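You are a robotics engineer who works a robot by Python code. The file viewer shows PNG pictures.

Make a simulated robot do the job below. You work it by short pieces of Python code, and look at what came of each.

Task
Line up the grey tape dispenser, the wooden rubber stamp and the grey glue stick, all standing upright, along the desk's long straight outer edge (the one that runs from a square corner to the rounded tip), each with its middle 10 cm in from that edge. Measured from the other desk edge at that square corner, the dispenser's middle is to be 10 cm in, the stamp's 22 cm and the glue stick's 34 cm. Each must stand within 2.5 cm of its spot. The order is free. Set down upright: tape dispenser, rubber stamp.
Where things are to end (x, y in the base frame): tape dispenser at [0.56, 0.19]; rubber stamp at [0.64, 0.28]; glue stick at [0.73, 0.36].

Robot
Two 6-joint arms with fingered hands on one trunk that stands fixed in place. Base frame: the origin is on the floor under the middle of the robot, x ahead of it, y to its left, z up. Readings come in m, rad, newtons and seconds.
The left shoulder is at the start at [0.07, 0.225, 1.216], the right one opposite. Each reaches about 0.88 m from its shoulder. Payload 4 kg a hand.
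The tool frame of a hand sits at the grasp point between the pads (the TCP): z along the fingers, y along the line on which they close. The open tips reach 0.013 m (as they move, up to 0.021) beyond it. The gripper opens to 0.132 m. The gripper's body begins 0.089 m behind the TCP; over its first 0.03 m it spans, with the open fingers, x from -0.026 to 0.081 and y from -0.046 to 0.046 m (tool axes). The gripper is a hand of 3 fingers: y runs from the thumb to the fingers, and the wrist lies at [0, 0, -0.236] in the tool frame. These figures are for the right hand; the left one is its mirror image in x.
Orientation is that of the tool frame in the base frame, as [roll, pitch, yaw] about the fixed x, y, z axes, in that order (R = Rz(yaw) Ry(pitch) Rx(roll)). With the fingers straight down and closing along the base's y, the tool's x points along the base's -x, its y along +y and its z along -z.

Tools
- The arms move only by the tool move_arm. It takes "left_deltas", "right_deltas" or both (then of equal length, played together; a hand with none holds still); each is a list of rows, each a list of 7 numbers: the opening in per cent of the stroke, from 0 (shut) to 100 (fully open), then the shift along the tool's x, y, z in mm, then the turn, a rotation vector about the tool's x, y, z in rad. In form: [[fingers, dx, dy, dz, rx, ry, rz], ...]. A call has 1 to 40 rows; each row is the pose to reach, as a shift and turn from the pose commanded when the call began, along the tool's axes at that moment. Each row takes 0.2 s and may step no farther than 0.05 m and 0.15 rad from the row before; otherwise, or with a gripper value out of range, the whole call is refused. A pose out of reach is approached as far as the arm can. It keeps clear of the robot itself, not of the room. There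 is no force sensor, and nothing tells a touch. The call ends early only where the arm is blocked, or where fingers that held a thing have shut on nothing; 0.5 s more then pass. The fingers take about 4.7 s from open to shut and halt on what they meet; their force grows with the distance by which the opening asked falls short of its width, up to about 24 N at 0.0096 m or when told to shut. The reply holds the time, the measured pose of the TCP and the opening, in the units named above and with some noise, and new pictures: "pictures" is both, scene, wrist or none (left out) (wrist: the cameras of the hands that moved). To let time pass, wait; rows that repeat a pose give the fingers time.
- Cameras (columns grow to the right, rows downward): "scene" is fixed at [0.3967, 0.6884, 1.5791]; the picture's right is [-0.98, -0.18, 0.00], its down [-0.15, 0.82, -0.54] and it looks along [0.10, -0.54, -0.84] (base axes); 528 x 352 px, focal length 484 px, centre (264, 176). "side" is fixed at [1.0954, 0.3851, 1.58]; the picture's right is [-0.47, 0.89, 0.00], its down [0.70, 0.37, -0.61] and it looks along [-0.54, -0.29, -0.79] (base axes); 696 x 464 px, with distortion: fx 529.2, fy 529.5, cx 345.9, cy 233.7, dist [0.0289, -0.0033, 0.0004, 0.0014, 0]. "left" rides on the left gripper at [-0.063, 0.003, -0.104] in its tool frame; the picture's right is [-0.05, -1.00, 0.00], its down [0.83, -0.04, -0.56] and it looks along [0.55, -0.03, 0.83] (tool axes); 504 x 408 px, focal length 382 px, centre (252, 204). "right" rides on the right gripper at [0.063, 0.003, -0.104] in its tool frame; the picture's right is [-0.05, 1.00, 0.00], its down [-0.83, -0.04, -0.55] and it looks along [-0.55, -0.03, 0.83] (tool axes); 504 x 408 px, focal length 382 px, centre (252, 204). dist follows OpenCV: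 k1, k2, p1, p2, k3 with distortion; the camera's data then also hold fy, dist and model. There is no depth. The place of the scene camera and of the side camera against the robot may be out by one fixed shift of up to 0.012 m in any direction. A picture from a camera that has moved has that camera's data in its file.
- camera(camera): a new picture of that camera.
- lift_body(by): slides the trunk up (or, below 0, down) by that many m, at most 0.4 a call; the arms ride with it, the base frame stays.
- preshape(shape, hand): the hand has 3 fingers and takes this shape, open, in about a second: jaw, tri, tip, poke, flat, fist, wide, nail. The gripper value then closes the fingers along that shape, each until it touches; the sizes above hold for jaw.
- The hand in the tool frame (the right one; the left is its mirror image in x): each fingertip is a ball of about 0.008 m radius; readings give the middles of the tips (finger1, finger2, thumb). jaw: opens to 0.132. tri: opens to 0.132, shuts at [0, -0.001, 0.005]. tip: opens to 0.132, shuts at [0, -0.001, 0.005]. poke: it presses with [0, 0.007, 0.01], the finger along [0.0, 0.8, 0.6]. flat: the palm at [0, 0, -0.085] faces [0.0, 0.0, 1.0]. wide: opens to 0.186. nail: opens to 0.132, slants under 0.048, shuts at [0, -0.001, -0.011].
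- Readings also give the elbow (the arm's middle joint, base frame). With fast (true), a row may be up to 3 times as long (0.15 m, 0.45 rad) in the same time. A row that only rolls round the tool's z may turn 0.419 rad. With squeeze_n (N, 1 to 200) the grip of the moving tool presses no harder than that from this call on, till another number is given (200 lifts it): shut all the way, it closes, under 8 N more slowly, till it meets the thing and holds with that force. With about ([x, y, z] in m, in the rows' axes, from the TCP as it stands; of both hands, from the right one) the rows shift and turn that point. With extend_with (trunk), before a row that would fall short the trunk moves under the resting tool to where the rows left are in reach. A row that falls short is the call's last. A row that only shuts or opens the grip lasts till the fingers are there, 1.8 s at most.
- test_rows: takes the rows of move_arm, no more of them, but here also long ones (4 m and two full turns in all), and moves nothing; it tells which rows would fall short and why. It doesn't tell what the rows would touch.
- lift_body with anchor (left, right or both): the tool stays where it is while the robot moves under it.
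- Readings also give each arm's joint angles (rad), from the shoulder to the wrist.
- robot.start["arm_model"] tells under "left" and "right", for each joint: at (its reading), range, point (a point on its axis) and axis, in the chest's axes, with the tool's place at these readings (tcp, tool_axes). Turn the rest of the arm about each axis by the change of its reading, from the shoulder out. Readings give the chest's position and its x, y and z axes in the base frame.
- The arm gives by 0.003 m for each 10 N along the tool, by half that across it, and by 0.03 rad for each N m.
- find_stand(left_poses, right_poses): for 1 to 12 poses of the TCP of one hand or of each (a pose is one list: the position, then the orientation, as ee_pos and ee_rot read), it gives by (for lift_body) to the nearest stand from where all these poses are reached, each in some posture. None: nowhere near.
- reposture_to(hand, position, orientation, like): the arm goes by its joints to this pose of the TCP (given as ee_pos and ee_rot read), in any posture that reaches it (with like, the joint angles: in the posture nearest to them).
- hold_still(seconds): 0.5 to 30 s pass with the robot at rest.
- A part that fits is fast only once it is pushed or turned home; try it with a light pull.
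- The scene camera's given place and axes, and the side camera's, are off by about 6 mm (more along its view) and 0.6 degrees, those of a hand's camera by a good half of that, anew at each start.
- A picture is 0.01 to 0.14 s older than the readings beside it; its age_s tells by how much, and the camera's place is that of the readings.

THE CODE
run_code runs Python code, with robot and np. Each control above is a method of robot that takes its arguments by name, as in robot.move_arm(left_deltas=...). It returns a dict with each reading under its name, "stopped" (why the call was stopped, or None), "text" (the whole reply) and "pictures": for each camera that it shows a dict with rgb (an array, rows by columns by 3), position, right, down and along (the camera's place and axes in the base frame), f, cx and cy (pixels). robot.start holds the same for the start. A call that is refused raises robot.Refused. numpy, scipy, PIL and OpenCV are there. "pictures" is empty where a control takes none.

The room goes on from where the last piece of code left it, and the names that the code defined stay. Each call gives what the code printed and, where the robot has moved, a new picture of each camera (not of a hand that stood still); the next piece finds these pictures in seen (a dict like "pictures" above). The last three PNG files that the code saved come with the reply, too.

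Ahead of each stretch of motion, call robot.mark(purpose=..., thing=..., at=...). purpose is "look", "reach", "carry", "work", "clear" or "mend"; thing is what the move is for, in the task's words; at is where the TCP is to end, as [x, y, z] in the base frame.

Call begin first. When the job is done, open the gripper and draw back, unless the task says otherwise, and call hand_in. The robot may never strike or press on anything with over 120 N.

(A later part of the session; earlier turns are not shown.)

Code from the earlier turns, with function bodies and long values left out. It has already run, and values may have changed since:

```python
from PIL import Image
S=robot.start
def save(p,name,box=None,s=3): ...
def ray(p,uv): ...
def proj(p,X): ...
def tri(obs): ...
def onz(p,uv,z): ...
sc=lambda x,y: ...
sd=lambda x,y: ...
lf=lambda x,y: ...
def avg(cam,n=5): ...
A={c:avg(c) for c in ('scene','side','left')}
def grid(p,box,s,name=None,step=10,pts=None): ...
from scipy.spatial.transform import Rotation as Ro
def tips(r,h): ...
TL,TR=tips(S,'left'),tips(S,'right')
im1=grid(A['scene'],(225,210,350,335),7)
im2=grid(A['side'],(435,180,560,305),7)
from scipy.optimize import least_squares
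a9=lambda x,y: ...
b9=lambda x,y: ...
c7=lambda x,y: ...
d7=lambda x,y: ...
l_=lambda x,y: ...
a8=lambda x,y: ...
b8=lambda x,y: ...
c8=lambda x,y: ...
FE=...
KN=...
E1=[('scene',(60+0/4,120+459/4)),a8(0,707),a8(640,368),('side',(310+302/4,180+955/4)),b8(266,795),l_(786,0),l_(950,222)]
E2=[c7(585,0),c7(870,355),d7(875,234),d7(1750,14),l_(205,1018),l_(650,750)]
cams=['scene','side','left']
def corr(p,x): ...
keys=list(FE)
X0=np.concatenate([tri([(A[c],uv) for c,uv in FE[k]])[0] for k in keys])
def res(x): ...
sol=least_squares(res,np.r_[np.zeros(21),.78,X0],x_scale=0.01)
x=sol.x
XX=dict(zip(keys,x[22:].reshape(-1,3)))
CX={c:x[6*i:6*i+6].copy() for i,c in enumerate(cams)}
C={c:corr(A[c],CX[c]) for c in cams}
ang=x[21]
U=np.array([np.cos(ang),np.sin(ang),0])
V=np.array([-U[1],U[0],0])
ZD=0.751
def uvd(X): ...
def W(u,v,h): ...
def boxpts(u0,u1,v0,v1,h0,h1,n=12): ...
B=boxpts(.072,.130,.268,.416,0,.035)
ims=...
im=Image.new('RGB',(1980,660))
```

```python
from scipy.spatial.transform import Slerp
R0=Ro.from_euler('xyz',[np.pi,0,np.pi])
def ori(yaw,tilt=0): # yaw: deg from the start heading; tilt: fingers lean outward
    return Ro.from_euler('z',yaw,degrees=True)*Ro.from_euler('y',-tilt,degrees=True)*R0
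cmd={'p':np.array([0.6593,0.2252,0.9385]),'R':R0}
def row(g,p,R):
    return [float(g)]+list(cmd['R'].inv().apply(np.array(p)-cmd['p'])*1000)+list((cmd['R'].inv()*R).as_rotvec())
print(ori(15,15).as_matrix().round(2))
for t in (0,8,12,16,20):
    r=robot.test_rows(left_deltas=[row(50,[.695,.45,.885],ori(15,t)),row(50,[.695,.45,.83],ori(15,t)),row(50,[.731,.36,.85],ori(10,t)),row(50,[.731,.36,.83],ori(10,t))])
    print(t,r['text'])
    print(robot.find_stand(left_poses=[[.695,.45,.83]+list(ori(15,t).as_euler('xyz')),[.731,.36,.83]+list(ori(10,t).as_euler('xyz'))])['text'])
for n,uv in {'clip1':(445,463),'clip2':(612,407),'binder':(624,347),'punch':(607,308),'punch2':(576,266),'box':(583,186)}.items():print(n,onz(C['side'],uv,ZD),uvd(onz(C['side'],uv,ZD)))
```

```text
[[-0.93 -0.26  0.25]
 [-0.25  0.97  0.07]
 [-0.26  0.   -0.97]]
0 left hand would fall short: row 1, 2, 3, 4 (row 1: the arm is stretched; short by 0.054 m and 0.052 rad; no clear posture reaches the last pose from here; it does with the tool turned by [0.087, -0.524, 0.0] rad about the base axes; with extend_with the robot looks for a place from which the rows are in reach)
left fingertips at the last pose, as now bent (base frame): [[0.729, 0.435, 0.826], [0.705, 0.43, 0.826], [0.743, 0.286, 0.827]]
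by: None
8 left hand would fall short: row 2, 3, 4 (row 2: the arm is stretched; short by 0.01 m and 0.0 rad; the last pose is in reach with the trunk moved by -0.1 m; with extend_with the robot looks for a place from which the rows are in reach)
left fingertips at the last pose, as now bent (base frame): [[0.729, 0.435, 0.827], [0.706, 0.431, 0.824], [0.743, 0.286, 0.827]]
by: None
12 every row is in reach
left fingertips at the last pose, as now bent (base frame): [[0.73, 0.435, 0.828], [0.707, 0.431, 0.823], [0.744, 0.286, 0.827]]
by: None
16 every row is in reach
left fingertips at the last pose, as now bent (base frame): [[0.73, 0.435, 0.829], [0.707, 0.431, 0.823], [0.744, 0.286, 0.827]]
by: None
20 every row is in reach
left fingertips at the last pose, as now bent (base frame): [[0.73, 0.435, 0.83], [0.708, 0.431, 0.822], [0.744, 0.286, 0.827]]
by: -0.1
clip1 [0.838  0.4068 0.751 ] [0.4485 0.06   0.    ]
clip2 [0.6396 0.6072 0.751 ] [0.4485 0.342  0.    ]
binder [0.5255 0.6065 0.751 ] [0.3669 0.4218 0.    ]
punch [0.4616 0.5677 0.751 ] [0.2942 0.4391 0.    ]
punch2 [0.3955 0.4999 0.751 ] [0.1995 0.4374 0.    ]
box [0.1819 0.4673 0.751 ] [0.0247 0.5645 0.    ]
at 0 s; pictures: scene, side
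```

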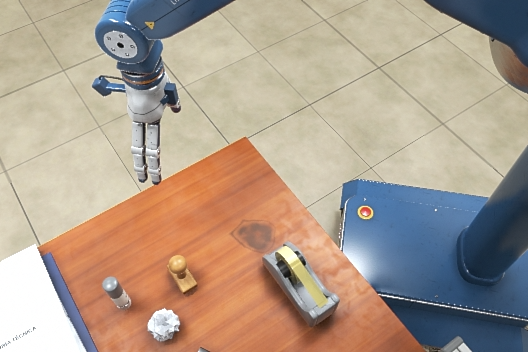

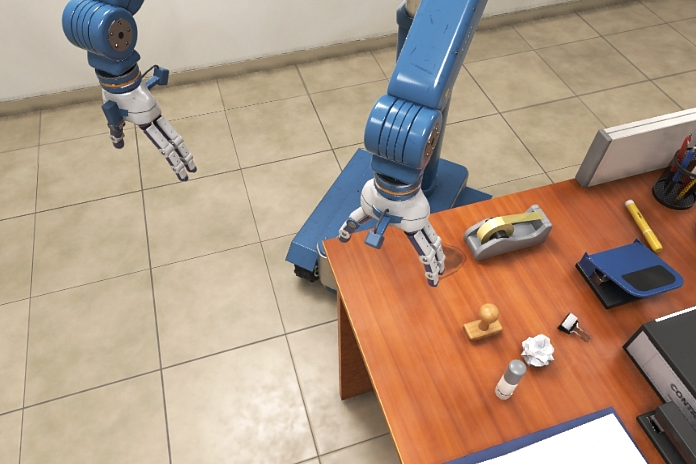

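```python
def plan(pts,R1=None,n=12,g=50,blend=0.04,rot=(0,1)):
    P_=[cmd['p']]+[np.array(p,float) for p in pts]
    D=[P_[0]]
    for i in range(1,len(P_)-1):
        a,b,c=P_[i-1],P_[i],P_[i+1]
        la,lc=np.linalg.norm(a-b),np.linalg.norm(c-b)
        ra=min(blend,la*(0.7 if i==1 else .5));rc=min(blend,lc*(0.7 if i==len(P_)-2 else .5))
        s,e=b+(a-b)/la*ra,b+(c-b)/lc*rc
        D+=[(1-t)**2*s+2*t*(1-t)*b+t*t*e for t in np.linspace(0,1,15)]
    D=np.array(D+[P_[-1]]);L=np.r_[0,np.cumsum(np.linalg.norm(np.diff(D,axis=0),axis=1)+1e-9)]
    R1=cmd['R'] if R1 is None else R1
    sl=Slerp([0,1],Ro.concatenate([cmd['R'],R1]))
    rows=[]
    for k in range(1,n+1):
        t=k/n;s=3*t*t-2*t**3
        p=[np.interp(s*L[-1],L,D[:,j]) for j in range(3)]
        rows.append(row(g(t) if callable(g) else g,p,sl(np.clip((s-rot[0])/(rot[1]-rot[0]),0,1))))
    return rows,P_[-1],R1
def show(r):
    print('t',r['time'],'stopped',r['stopped'],'pos',r['left_ee_pos'],'cmd',cmd['p'].round(4),'gap',r['left_finger_gap'])
    print(' rot err',(Ro.from_euler('xyz',r['left_ee_rot'])*cmd['R'].inv()).as_rotvec().round(3),'tips',r['left_fingertips'],'q',r['left_joint angles'])
def go(pl,**kw):
    global last
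    rows,p,R=pl
    last=robot.move_arm(left_deltas=rows,**kw);cmd['p']=p;cmd['R']=R;show(last);return last
Rg=ori(15,15)
G=np.array([0.6952,0.4503,0.832])
pre=G-Rg.apply([0,0,0.05])
pl=plan([pre],Rg,n=13,g=42)
print(robot.test_rows(left_deltas=pl[0])['text'])
robot.mark(purpose='reach',thing='grey glue stick',at=list(G))
go(pl);
```

```text
every row is in reach
left fingertips at the last pose, as now bent (base frame): [[0.675, 0.522, 0.879], [0.652, 0.516, 0.873], [0.702, 0.375, 0.877]]
t 3.9 stopped None pos [0.6825, 0.4473, 0.8811] cmd [0.6827 0.447  0.8803] gap 0.0556
 rot err [-0.002  0.004 -0.001] tips [[-0.0117, 0.0355, 0.0054], [0.0119, 0.036, 0.0044], [0.0002, -0.0372, 0.0041]] q [1.977, 0.429, 0.0, 1.089, -0.213, -0.592, 1.574]
at 4 s; pictures: scene, left, side
```

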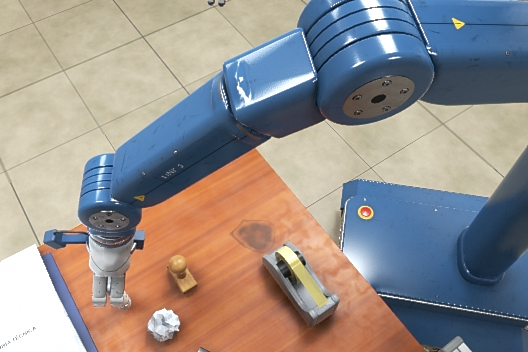

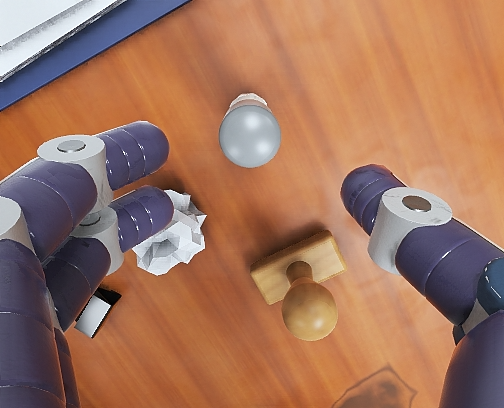

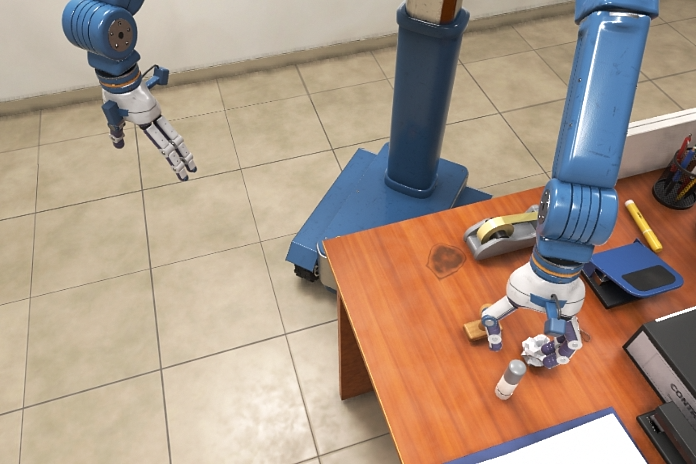

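```python
w=avg('left',4)
print('glue',proj(w,XX['gluetop']),onz(w,(250.3,136.7),0.843),'dia',62/382.3*((XX['gluetop']-w['position'])@w['along']))
print('knob',proj(w,XX['knob']),onz(w,(309.5,311.5),0.8134),'dia',55/382.3*((XX['knob']-w['position'])@w['along']))
print(tri([(w,(250.3,136.7)),(C['side'],b9(564,649)[1]),(C['scene'],a9(179,484)[1])]))
print(tri([(w,(309.5,311.5)),(C['side'],b9(308,163)[1]),(C['scene'],a9(790,308)[1])]))
grid(w,(0,0,504,408),2,'a.png',step=50,pts=list(tips(last,'left'))+[XX[k] for k in keys])
grid(corr(seen['side'],CX['side']),(460,290,600,410),7,'b.png',pts=list(tips(last,'left')))
```

```text
glue [255.61659697 129.11802702] [0.6913 0.4512 0.843 ] dia 0.02442230530384166
knob [313.64150573 306.38048637] [0.6032 0.3875 0.8134] dia 0.030967941890101266
(array([0.6939, 0.4507, 0.8463]), [0.0022, 0.0015, 0.001])
(array([0.6062, 0.3873, 0.8149]), [0.0021, 0.0018, 0.0008])
at 4 s; pictures: a.png, b.png
```

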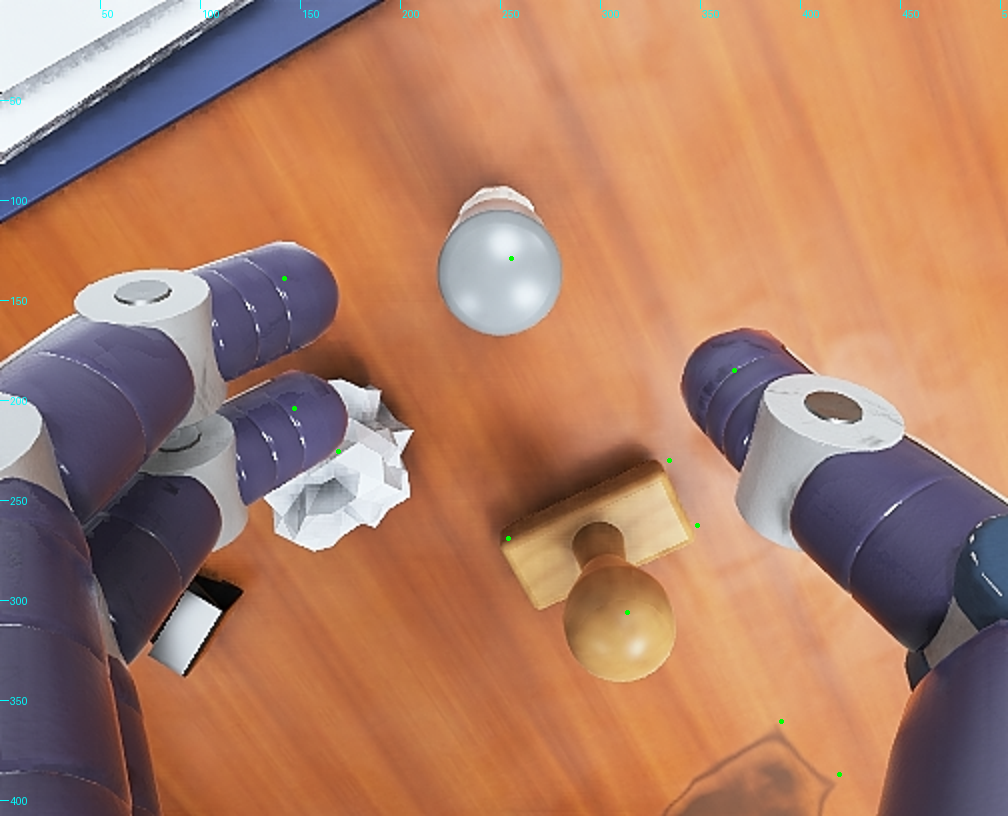

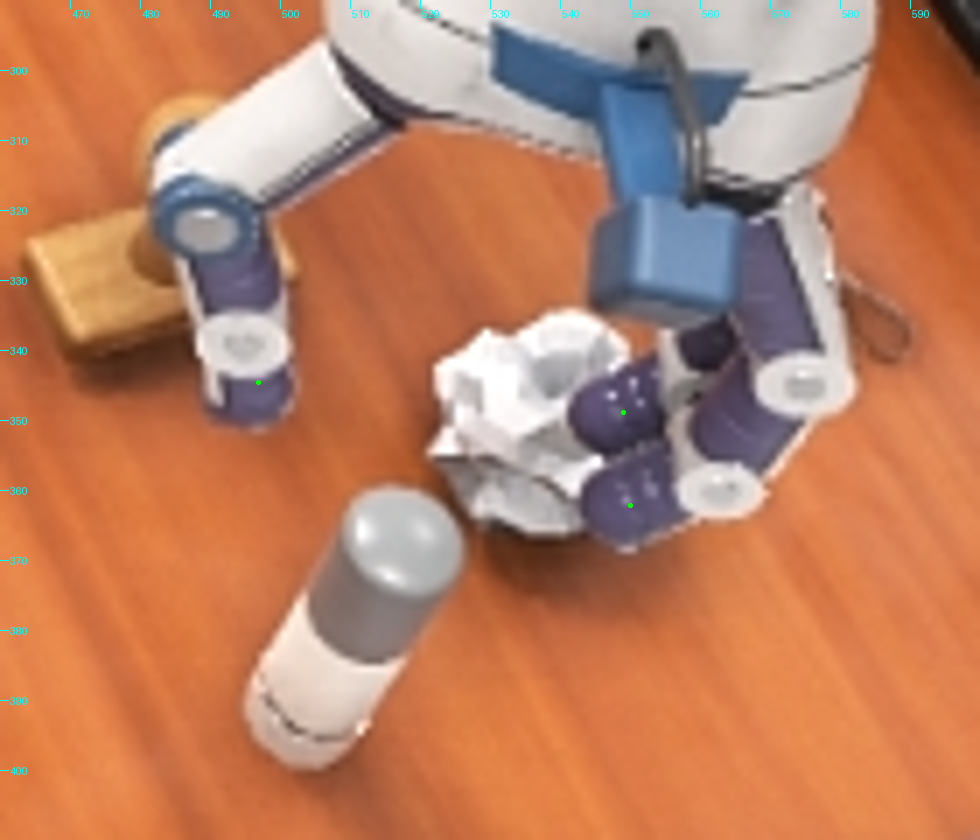

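```python
G=np.array([0.6927,0.4505,0.829])
robot.mark(purpose='reach',thing='grey glue stick',at=list(G))
rows,p,R=plan([G],Rg,n=6,g=lambda t:42-10*t)
rows+=[[0]+rows[-1][1:]]
go((rows,p,R),squeeze_n=8);
```

```text
t 6.9 stopped None pos [0.6918, 0.4498, 0.8286] cmd [0.6927 0.4505 0.829 ] gap 0.0179
 rot err [-0.002  0.003 -0.004] tips [[-0.0117, 0.017, 0.0052], [0.0115, 0.0165, 0.0057], [0.0009, -0.0175, 0.0043]] q [1.798, 0.401, 0.0, 0.918, -0.075, -0.588, 1.485]
at 7 s; pictures: scene, left, side
```

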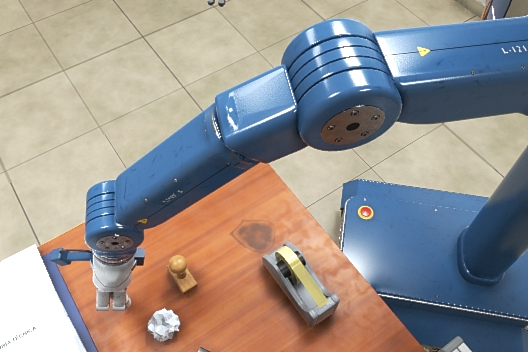

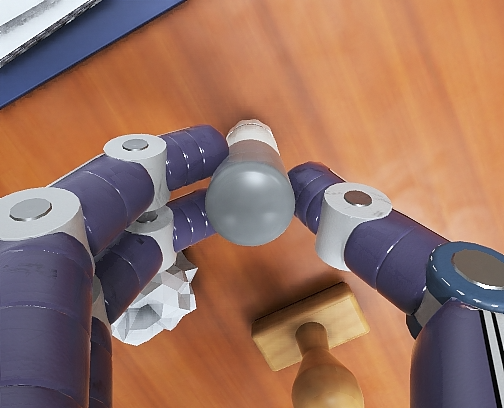

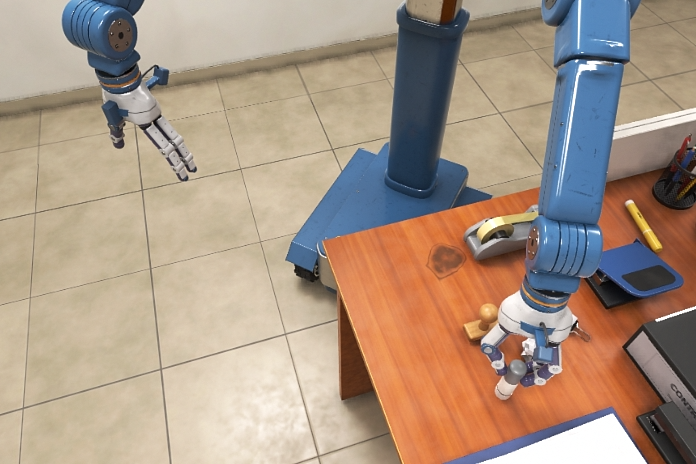

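```python
w_before=seen['left']
T=np.array([0.7295,0.359,0.8288])
robot.mark(purpose='carry',thing='grey glue stick',at=list(T))
pl=plan([G+[0,0,.03],T+[0,0,.03],T],ori(10,15),n=12,g=0,blend=0.03)
print(robot.test_rows(left_deltas=pl[0])['text'])
go(pl)
s=corr(avg('side',3),CX['side'])
grid(s,(410,320,530,420),8,'a.png',pts=[[.7305,.3592,z] for z in np.linspace(ZD,.846,6)])
```

```text
every row is in reach
left fingertips at the last pose, as now bent (base frame): [[0.738, 0.378, 0.828], [0.715, 0.374, 0.821], [0.732, 0.342, 0.826]]
t 9.2 stopped stopped in row 10 (left hand): the held thing left the tool; the commanded pose is now the measured one pos [0.7277, 0.3595, 0.8409] cmd [0.7295 0.359  0.8288] gap 0.0025
 rot err [-0.004  0.008  0.005] tips [[-0.012, 0.0104, 0.0046], [0.0117, 0.0099, 0.0046], [0.0001, -0.0086, 0.0039]] q [1.789, 0.227, 0.0, 0.873, -0.052, -0.639, 1.56]
at 9 s; pictures: scene, left, side, a.png
```

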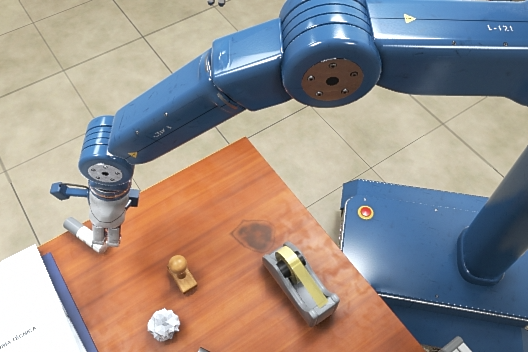

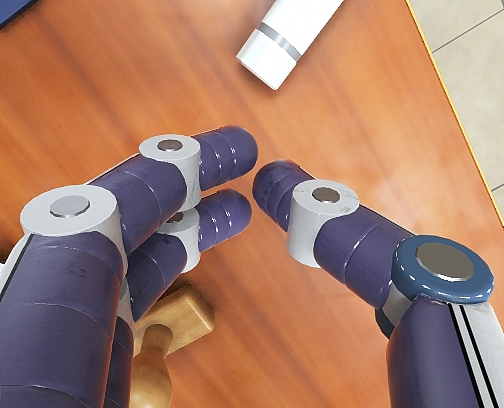

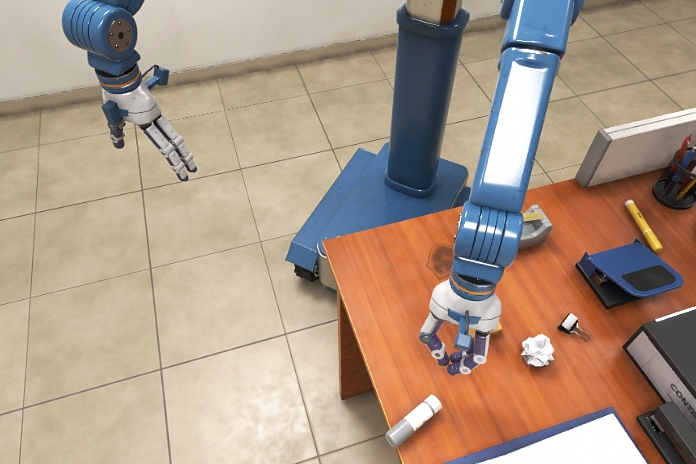

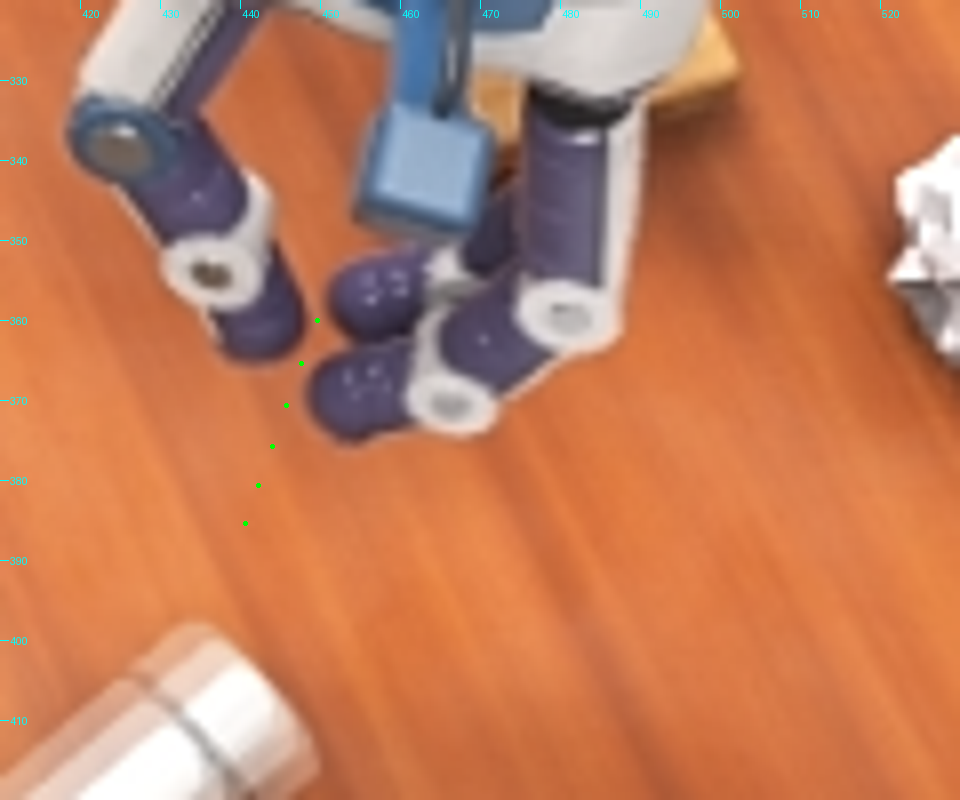

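```python
print(last['text'])
r=robot.camera(camera='side');s=corr(r['pictures']['side'],CX['side']);print(r.get('time'))
r=robot.camera(camera='scene');c=corr(r['pictures']['scene'],CX['scene'])
r=robot.camera(camera='left');w=r['pictures']['left'];print(r['text'])
grid(s,(340,320,520,464),6,'a.png');grid(c,(30,170,190,300),6,'b.png');grid(w,(0,0,504,408),2,'c.png',step=50)
```

```text
time: 9.2
left_ee_pos: [0.7277, 0.3595, 0.8409]
left_ee_rot: [-3.139, 0.253, -2.961]
left_finger_gap: 0.0025
left_shape: jaw
left_fingertips: [[-0.012, 0.0104, 0.0046], [0.0117, 0.0099, 0.0046], [0.0001, -0.0086, 0.0039]]
left_joint angles: [1.789, 0.227, 0.0, 0.873, -0.052, -0.639, 1.56]
left_elbow: [0.3818, 0.2991, 1.2559]
right_ee_pos: [0.6581, -0.2246, 0.939]
right_ee_rot: [-3.14, -0.004, -3.14]
right_finger_gap: 0.1321
right_shape: jaw
right_fingertips: [[0.0125, 0.0744, 0.0045], [-0.0118, 0.0741, 0.0057], [0.0007, -0.075, 0.0041]]
right_joint angles: [2.101, 0.0, 0.0, 1.166, 0.0, -0.92, -1.571]
right_elbow: [0.3606, -0.2244, 1.3531]
left joints allow a turn about the tool's z of: [4.538, -1.396]
trunk travel left (down, up): [-0.749, 0.091]
chest position: [0.0238, 0.0002, 1.2148]
chest axes: [[0.9998, 0.0, -0.0196], [0.0, 1.0, 0.0], [0.0196, 0.0, 0.9998]]
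stopped in row 10 (left hand): the held thing left the tool; the commanded pose is now the measured one
None
taken
at 12 s; pictures: a.png, b.png, c.png
```

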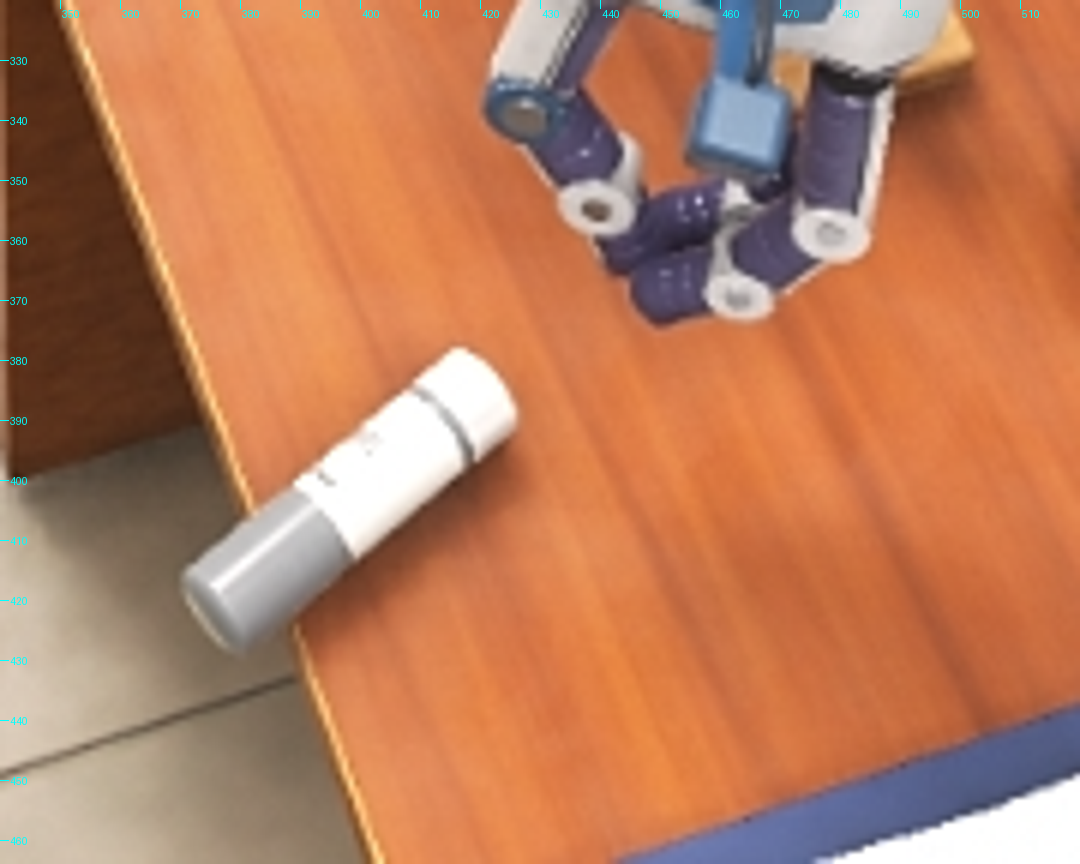

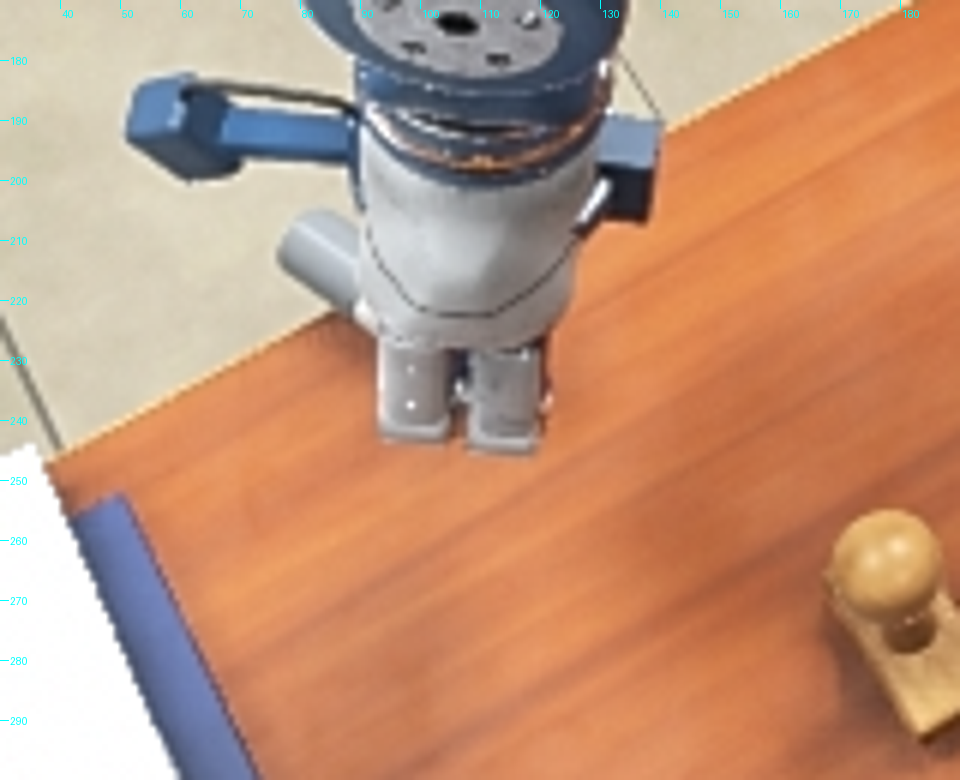

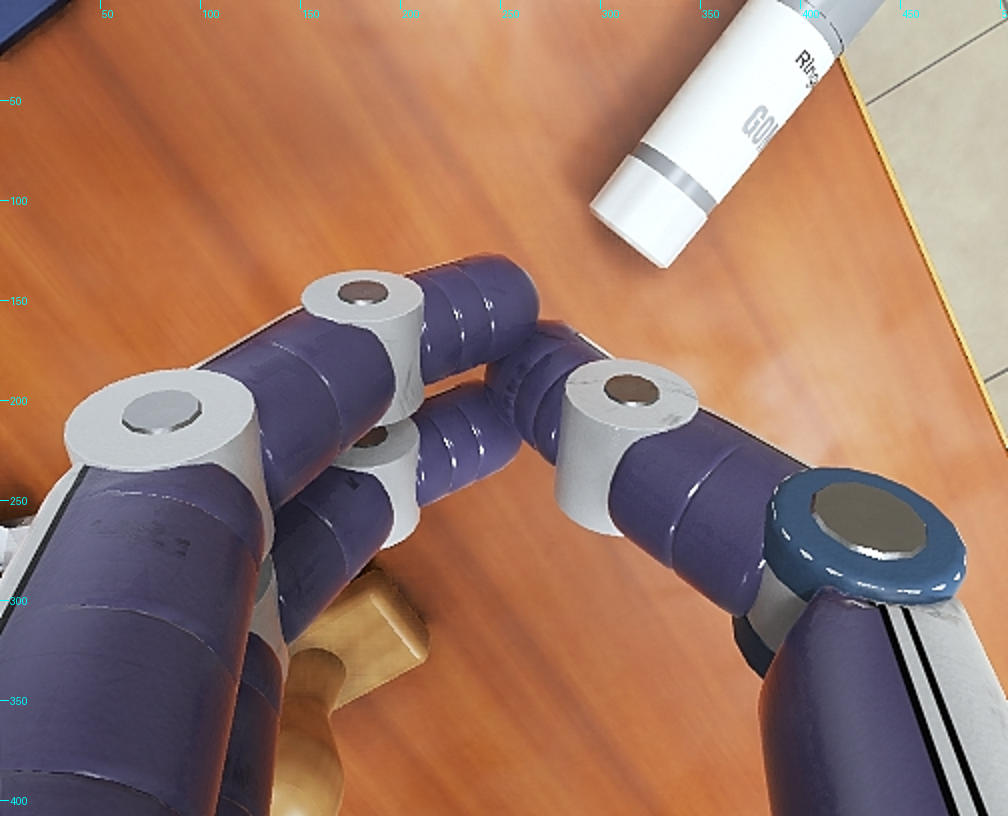

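```python
import time
def white(p):
    m=p['rgb'][335:464,335:430].min(2)>230
    ys,xs=np.nonzero(m)
    if len(xs)<60: return None,len(xs)
    return onz(p,(xs.mean()+335.5,ys.mean()+335.5),0.7635),len(xs)
side=lambda:corr(robot.camera(camera='side')['pictures']['side'],CX['side'])
s1=side()
p0,n0=white(s);p1,n1=white(s1)
cmd['p']=np.array(last['left_ee_pos']);cmd['R']=Ro.from_euler('xyz',last['left_ee_rot'])
print(p0,n0,p1,n1)
if p1 is not None:
    d2=np.linalg.norm(p1-p0)
    if d2>0.022: sp=float(np.clip(1.5*d2/2.55-0.5*0.0145,0.004,0.03))
    else:
        time.sleep(0.5);p2,n2=white(side());sp=np.linalg.norm(p2-p1)/0.6;p1=p2
    ctr=np.array([0.7917,0.3117,0.7635])+(p1-p0)
    print('moved',d2,'speed',sp,'centre',ctr,uvd(ctr))
    if sp>0.0015:
        ax=np.array([.918,-.397,0]);dn=np.array([-.397,-.918,0])
        B_=ctr-0.024*ax+dn*(0.045+sp*1.15);B_[2]=0.773
        vleft=uvd(ctr)[1]-0.373*(sp*1.15+0.012)
        R1=ori(-10,25);sl=Slerp([0,1],Ro.concatenate([cmd['R'],R1]));rows=[]
        for f,z,fr in((.34,.835,.28),(.70,.826,.56),(1,.808,.84),(1,.781,1),(1,.773,1)):
            q=cmd['p']+f*(B_-cmd['p']);q[2]=z;rows.append(row(0,q,sl(fr)))
        if vleft<0.006:
            rows[-1]=row(0,B_-dn*.005,R1);B_=B_-dn*.01;rows.append(row(0,B_,R1))
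        st=np.linalg.norm(np.diff(np.vstack([np.zeros(7),rows])[:,1:4],axis=0),axis=1).max()
        robot.mark(purpose='mend',thing='grey glue stick',at=[float(a) for a in B_])
        go((rows,B_,R1),**({'fast':True} if st>49.5 else {}))
        print('vleft',vleft,st)
ims=[]
for i in range(3):
    ims.append(side());time.sleep(0.2)
im=Image.new('RGB',(1920,720))
for i,j in enumerate(ims):im.paste(grid(j,(320,284,480,464),4),(640*i,0));print(white(j))
im.save('a.png',compress_level=1)
```

```text
[0.7766 0.3174 0.7635] 478 [0.7767 0.3174 0.7635] 480
moved 9.999999999998899e-05 speed 0.00023570226039562072 centre [0.7919 0.3116 0.7635] [0.3488 0.0248 0.0125]
(array([0.7767, 0.3173, 0.7635]), 479)
(array([0.7766, 0.3175, 0.7635]), 479)
(array([0.7768, 0.3173, 0.7635]), 482)
at 15 s; pictures: a.png
```

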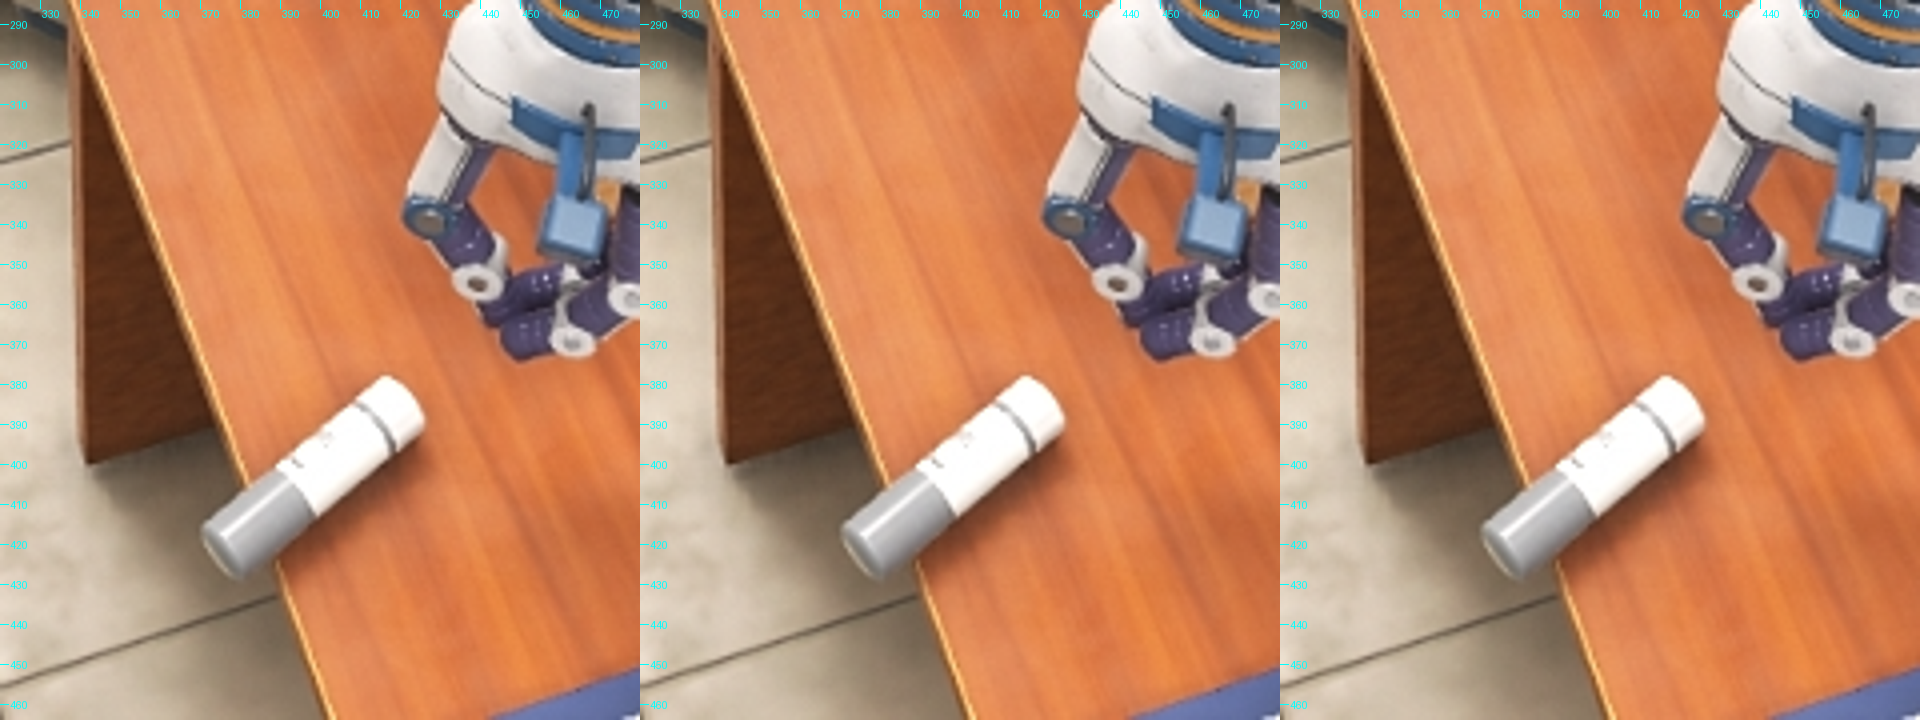

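```python
w3=avg('left',4);s3=avg('side',4);c3=avg('scene',4)
print(w3['position'],w3['along'],w_before['position'],w_before['along'])
grid(w3,(230,0,480,230),5,'a.png',step=20)
im=Image.new('RGB',(1600,800))
im.paste(grid(w3,(110,260,260,408),5,step=20),(0,0));im.paste(grid(w_before,(235,260,385,408),5,step=20),(800,0));im.save('b.png')
grid(A['left'],(0,60,130,170),7,'c.png')
```

```text
[0.7598 0.3698 0.9576] [-0.3132 -0.0892 -0.9455] [0.725  0.4625 0.9465] [-0.3039 -0.1127 -0.946 ]
at 17 s; pictures: a.png, b.png, c.png
```

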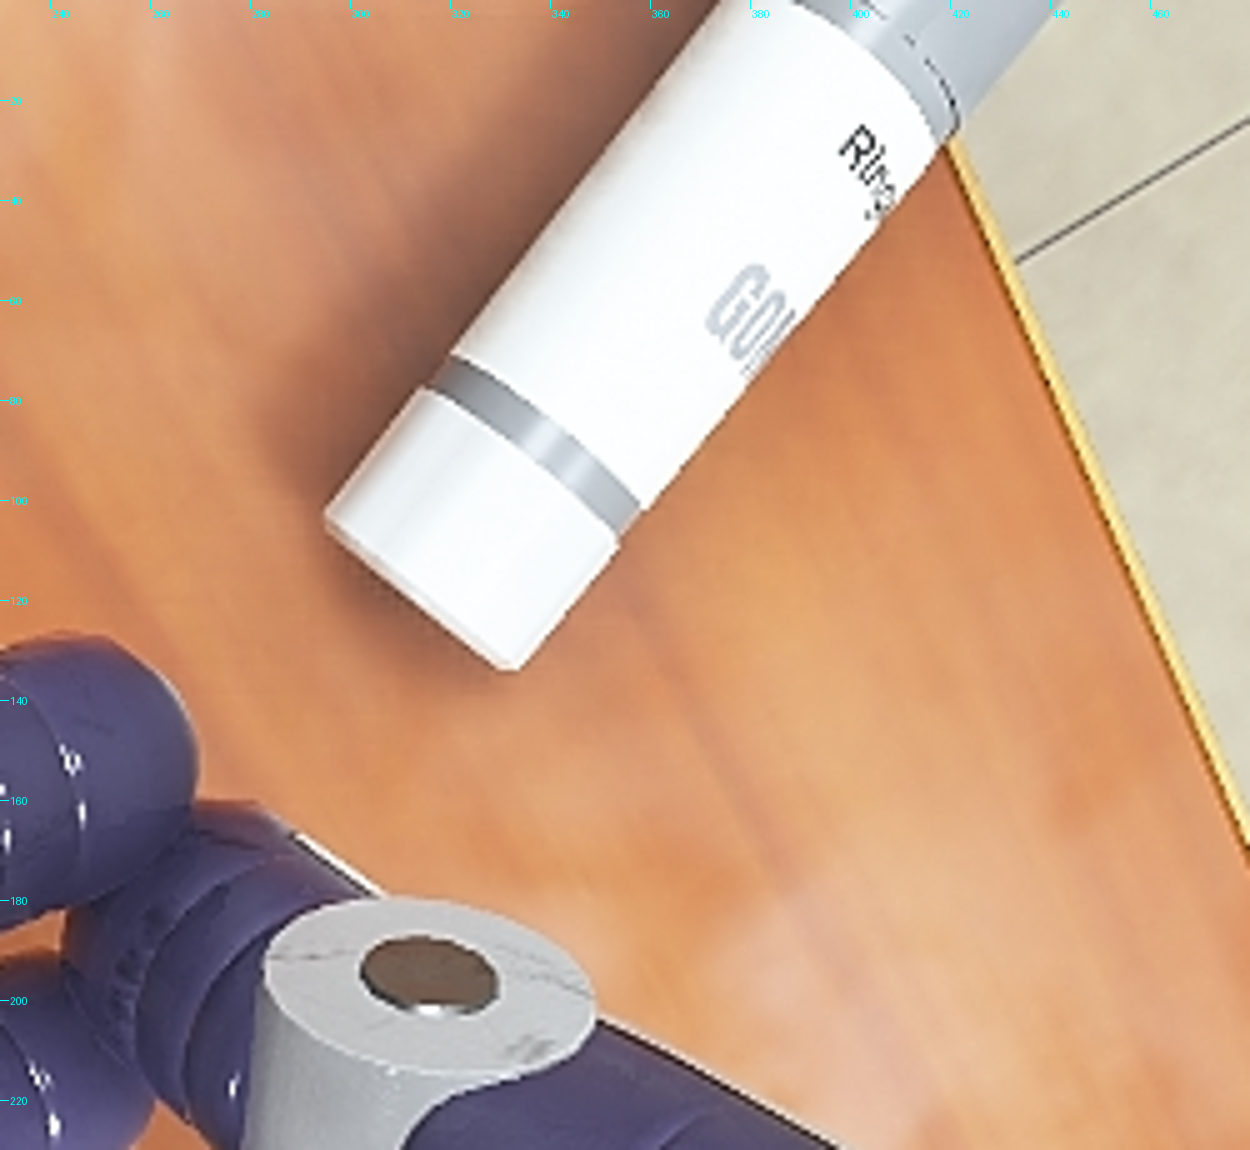

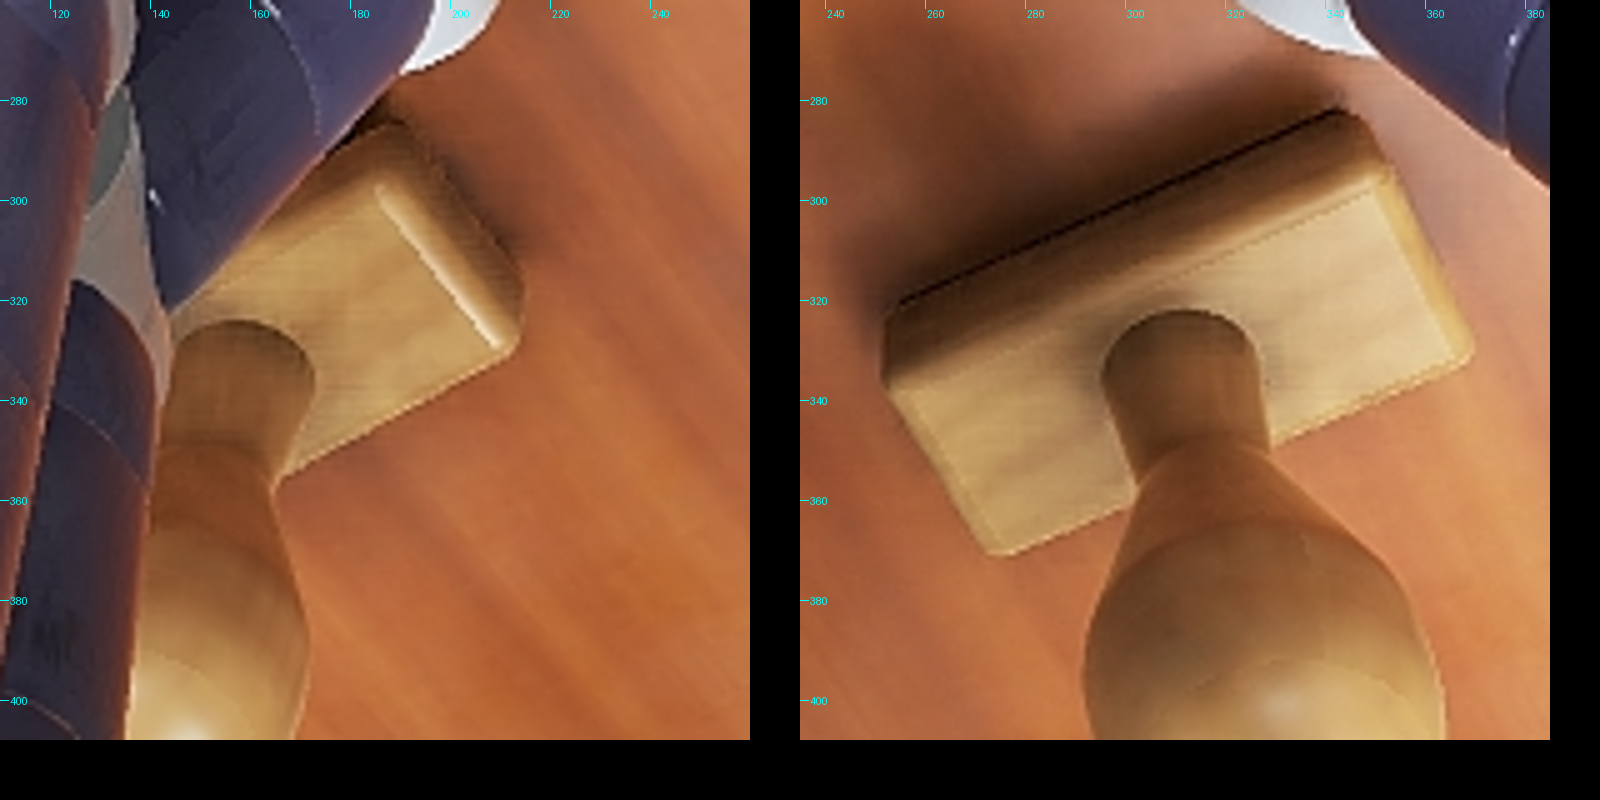

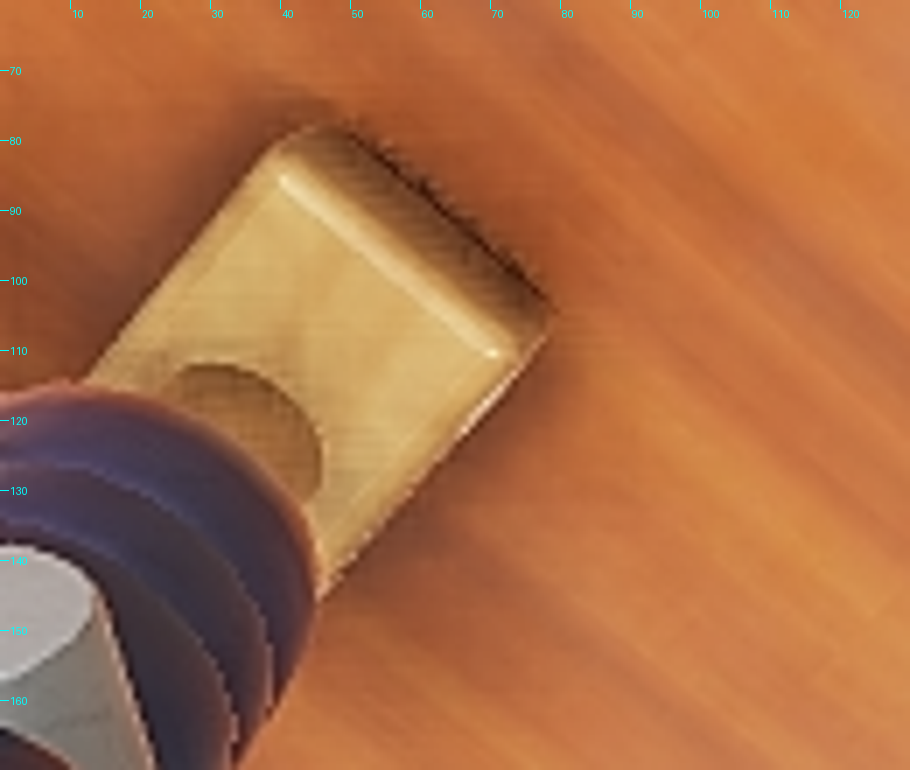

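```python
Rs=Ro.from_euler('xyz',S['left_ee_rot'])
camT={k:Rs.inv().apply(A['left'][k]) for k in('right','down','along')}
R_1=Ro.from_rotvec([-0.002,0.004,-0.001])*Rg;p_1=np.array([0.6825,0.4473,0.8811])
L1={k:R_1.apply(v) for k,v in camT.items()};L1.update(position=p_1+R_1.apply([-.063,.003,-.1035]),f=382.3,cx=252.,cy=204.)
T1=p_1+R_1.apply([[-0.012,0.036,0.005],[0.012,0.036,0.005],[0.0,-0.037,0.004]])
VW={'scene':A['scene'],'side':A['side'],'left':A['left'],'L1':L1,'L2':w_before,'L3':w3}
FE2={k:list(v) for k,v in FE.items() if k not in('st_b','st_c','ball')}
FE2['knob'].append(('L1',(309.5,311.5)));FE2['gluetop'].append(('L1',(250.3,136.7)))
FE2['stain'].append(('L1',(388,366.5)));FE2['stain2'].append(('L1',(417.5,391)))
FE2['stt1']=[('left',(282/7,60+185/7)),('L2',(235+572/5,260+188/5)),('L3',(110+377/5,260+195/5))]
FE2['stt2']=[('left',(495/7,60+361/7)),('L2',(235+655/5,260+360/5)),('L3',(110+493/5,260+350/5))]
FE2['neck']=[('left',(33.5,123.8)),('L2',(311.2,335.2)),('L3',(158.5,335.6)),('L1',(299.5,272.5)),b9(258,283),a9(825,405)]
FE2['gb']=[('L3',(314,119)),('side',(421.3,383.3))]
KN2=KN+[(('side',(460+626/7,290+503/7)),T1[0]),(('side',(460+613/7,290+410/7)),T1[1]),(('side',(460+250/7,290+387/7)),T1[2])]
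KW=[((142,147.5),T1[0]),((150,208.5),T1[1]),((367.5,191),T1[2])]
E1b=E1+[('L3',(230+958/5,27)),('L3',(480,165))]
def wcorr(p,x):
    M=np.array([p['right'],p['down'],p['along']]).T
    return corr(p,np.r_[M@x[:3],M@x[3:]])
k2=list(FE2);LV=['left','L1','L2','L3']
def cams2(x):
    Cc={'scene':corr(VW['scene'],x[:6]),'side':corr(VW['side'],x[6:12])}
    for i,l in enumerate(LV):Cc[l]=corr(wcorr(VW[l],x[12:18]),x[22+6*i:28+6*i])
    return Cc
def res2(x):
    Cc=cams2(x);sh=x[18:21];a=x[21];X=dict(zip(k2,x[46:].reshape(-1,3)))
    r=[(x[0:3]-sh)/.005,x[3:6]/.008,(x[6:9]-sh)/.005,x[9:12]/.008,x[12:15]/.003,x[15:18]/.005,sh/.006,x[22:46]/np.tile([.0007]*3+[.002]*3,4)]
    for k in k2:
        for c_,uv in FE2[k]: r.append((proj(Cc[c_],X[k])-uv)/(1.0 if c_ in LV else 0.6))
    for (c_,uv),Y in KN2: r.append((proj(Cc[c_],Y)-uv)/1.0)
    for uv,Y in KW: r.append((proj(wcorr(L1,x[12:18]),Y)-uv)/2.5)
    z=X['corner'][2];r.append(np.array([X['stain'][2]-z,X['stain2'][2]-z,X['gb'][2]-z-.0125])/.0005)
    u=np.array([np.cos(a),np.sin(a),0]);v=np.array([-u[1],u[0],0])
    def oz(p,uv):
        o,d=ray(p,uv);return o+d*(z-o[2])/d[2]
    r.append([(oz(Cc[c_],uv)-X['corner'])@v/.0015 for c_,uv in E1b]);r.append([(oz(Cc[c_],uv)-X['corner'])@u/.0015 for c_,uv in E2])
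    return np.concatenate(r)
sol2=least_squares(res2,np.r_[np.zeros(21),.78,np.zeros(24),np.concatenate([tri([(VW[c_],uv) for c_,uv in FE2[k]])[0] for k in k2])],x_scale=0.01)
x2=sol2.x;print(sol2.cost,len(sol2.fun)-len(x2),x2[:21].reshape(-1,3).round(4),np.degrees(x2[21]))
sd_=np.sqrt(np.diag(np.linalg.inv(sol2.jac.T@sol2.jac)))[46:].reshape(-1,3)
X2=dict(zip(k2,x2[46:].reshape(-1,3)))
for k,e in zip(k2,sd_):print(k,X2[k].round(4),e.round(4))
C2=cams2(x2);zc=X2['gb'][2]
e=[onz(C2['L3'],(230+a/5,b/5),zc) for a,b in((450,352),(643,510),(718,0),(938,148))]
print(e,np.linalg.norm(e[0]-e[1]),[np.degrees(np.arctan2(*(e[i+2]-e[i])[1::-1])) for i in(0,1)])
print(onz(C2['side'],(375,422.5),zc))
```

```text
18.81559925203272 85 [[ 0.0028 -0.0096  0.0052]
 [-0.0033 -0.0037  0.0024]
 [ 0.0044 -0.007  -0.0037]
 [ 0.0002  0.0039 -0.0068]
 [-0.0011 -0.0012 -0.0012]
 [ 0.0027 -0.0005 -0.0017]
 [ 0.0027 -0.0062  0.0006]] 44.82279486684106
corner [0.5613 0.0494 0.7516] [0.0013 0.0011 0.0017]
stain [0.5409 0.2858 0.7517] [0.0012 0.0009 0.0017]
stain2 [0.524  0.2516 0.7516] [0.0012 0.0009 0.0017]
knob [0.6063 0.3879 0.8136] [0.001  0.0008 0.0017]
gluetop [0.6946 0.4518 0.8462] [0.0007 0.0006 0.0018]
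st_a [0.5939 0.4182 0.7659] [0.0012 0.001  0.0022]
te1 [0.3587 0.4149 0.8063] [0.0016 0.0011 0.002 ]
te2 [0.3472 0.4024 0.808 ] [0.0017 0.0011 0.002 ]
tr1 [0.4125 0.3573 0.8144] [0.0016 0.0011 0.0024]
tr2 [0.4017 0.3462 0.8168] [0.0016 0.0011 0.0024]
stt1 [0.6344 0.3766 0.7682] [0.001  0.0007 0.0017]
stt2 [0.6165 0.3592 0.7681] [0.001  0.0007 0.0017]
neck [0.6062 0.3881 0.7687] [0.0009 0.0006 0.0015]
gb [0.7479 0.3326 0.7641] [0.0008 0.0007 0.0017]
[array([0.7709, 0.3363, 0.7641]), array([0.7611, 0.3135, 0.7641]), array([0.8056, 0.3212, 0.7641]), array([0.7987, 0.297 , 0.7641])] 0.02481692970534429 [np.float64(-23.516676236779723), np.float64(-23.693297134637888)]
[0.8367 0.2935 0.7641]
at 17 s; pictures: none, as the robot has not moved
```

```python
hd=-23.6;ax=np.array([np.cos(np.radians(hd)),np.sin(np.radians(hd)),0]);GB=np.array([0.7479,0.3326,0.7635])
def tcp(mid,R): return np.array(mid)-R.apply([0,-0.0005,0.0047])
for d in (0,.12,.17,.22,.27):
    out=[]
    for t in (8,12,16,20,24,30,36):
        R=ori(hd,t);q=tcp(GB+ax*.03,R)+[0,0,d]
        tx=robot.test_rows(left_deltas=[row(40,q+[0,0,.03],R),row(40,q,R)])['text'].split('\n')[0]
        out.append((t,'ok' if tx.startswith('every') else tx[tx.find('short by'):tx.find('short by')+16]))
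    print(d,out)
```

```text
0 [(8, 'short by 0.055 m'), (12, 'short by 0.05 m '), (16, 'short by 0.044 m'), (20, 'short by 0.036 m'), (24, 'short by 0.022 m'), (30, 'short by 0.029 m'), (36, 'ok')]
0.12 [(8, 'short by 0.059 m'), (12, 'short by 0.046 m'), (16, 'short by 0.024 m'), (20, 'short by 0.008 m'), (24, 'ok'), (30, 'ok'), (36, 'ok')]
0.17 [(8, 'short by 0.075 m'), (12, 'short by 0.054 m'), (16, 'short by 0.02 m '), (20, 'ok'), (24, 'ok'), (30, 'ok'), (36, 'ok')]
0.22 [(8, 'short by 0.092 m'), (12, 'short by 0.063 m'), (16, 'short by 0.022 m'), (20, 'ok'), (24, 'ok'), (30, 'ok'), (36, 'ok')]
0.27 [(8, 'short by 0.107 m'), (12, 'short by 0.071 m'), (16, 'short by 0.029 m'), (20, 'ok'), (24, 'ok'), (30, 'ok'), (36, 'ok')]
at 22 s; pictures: scene, side
```

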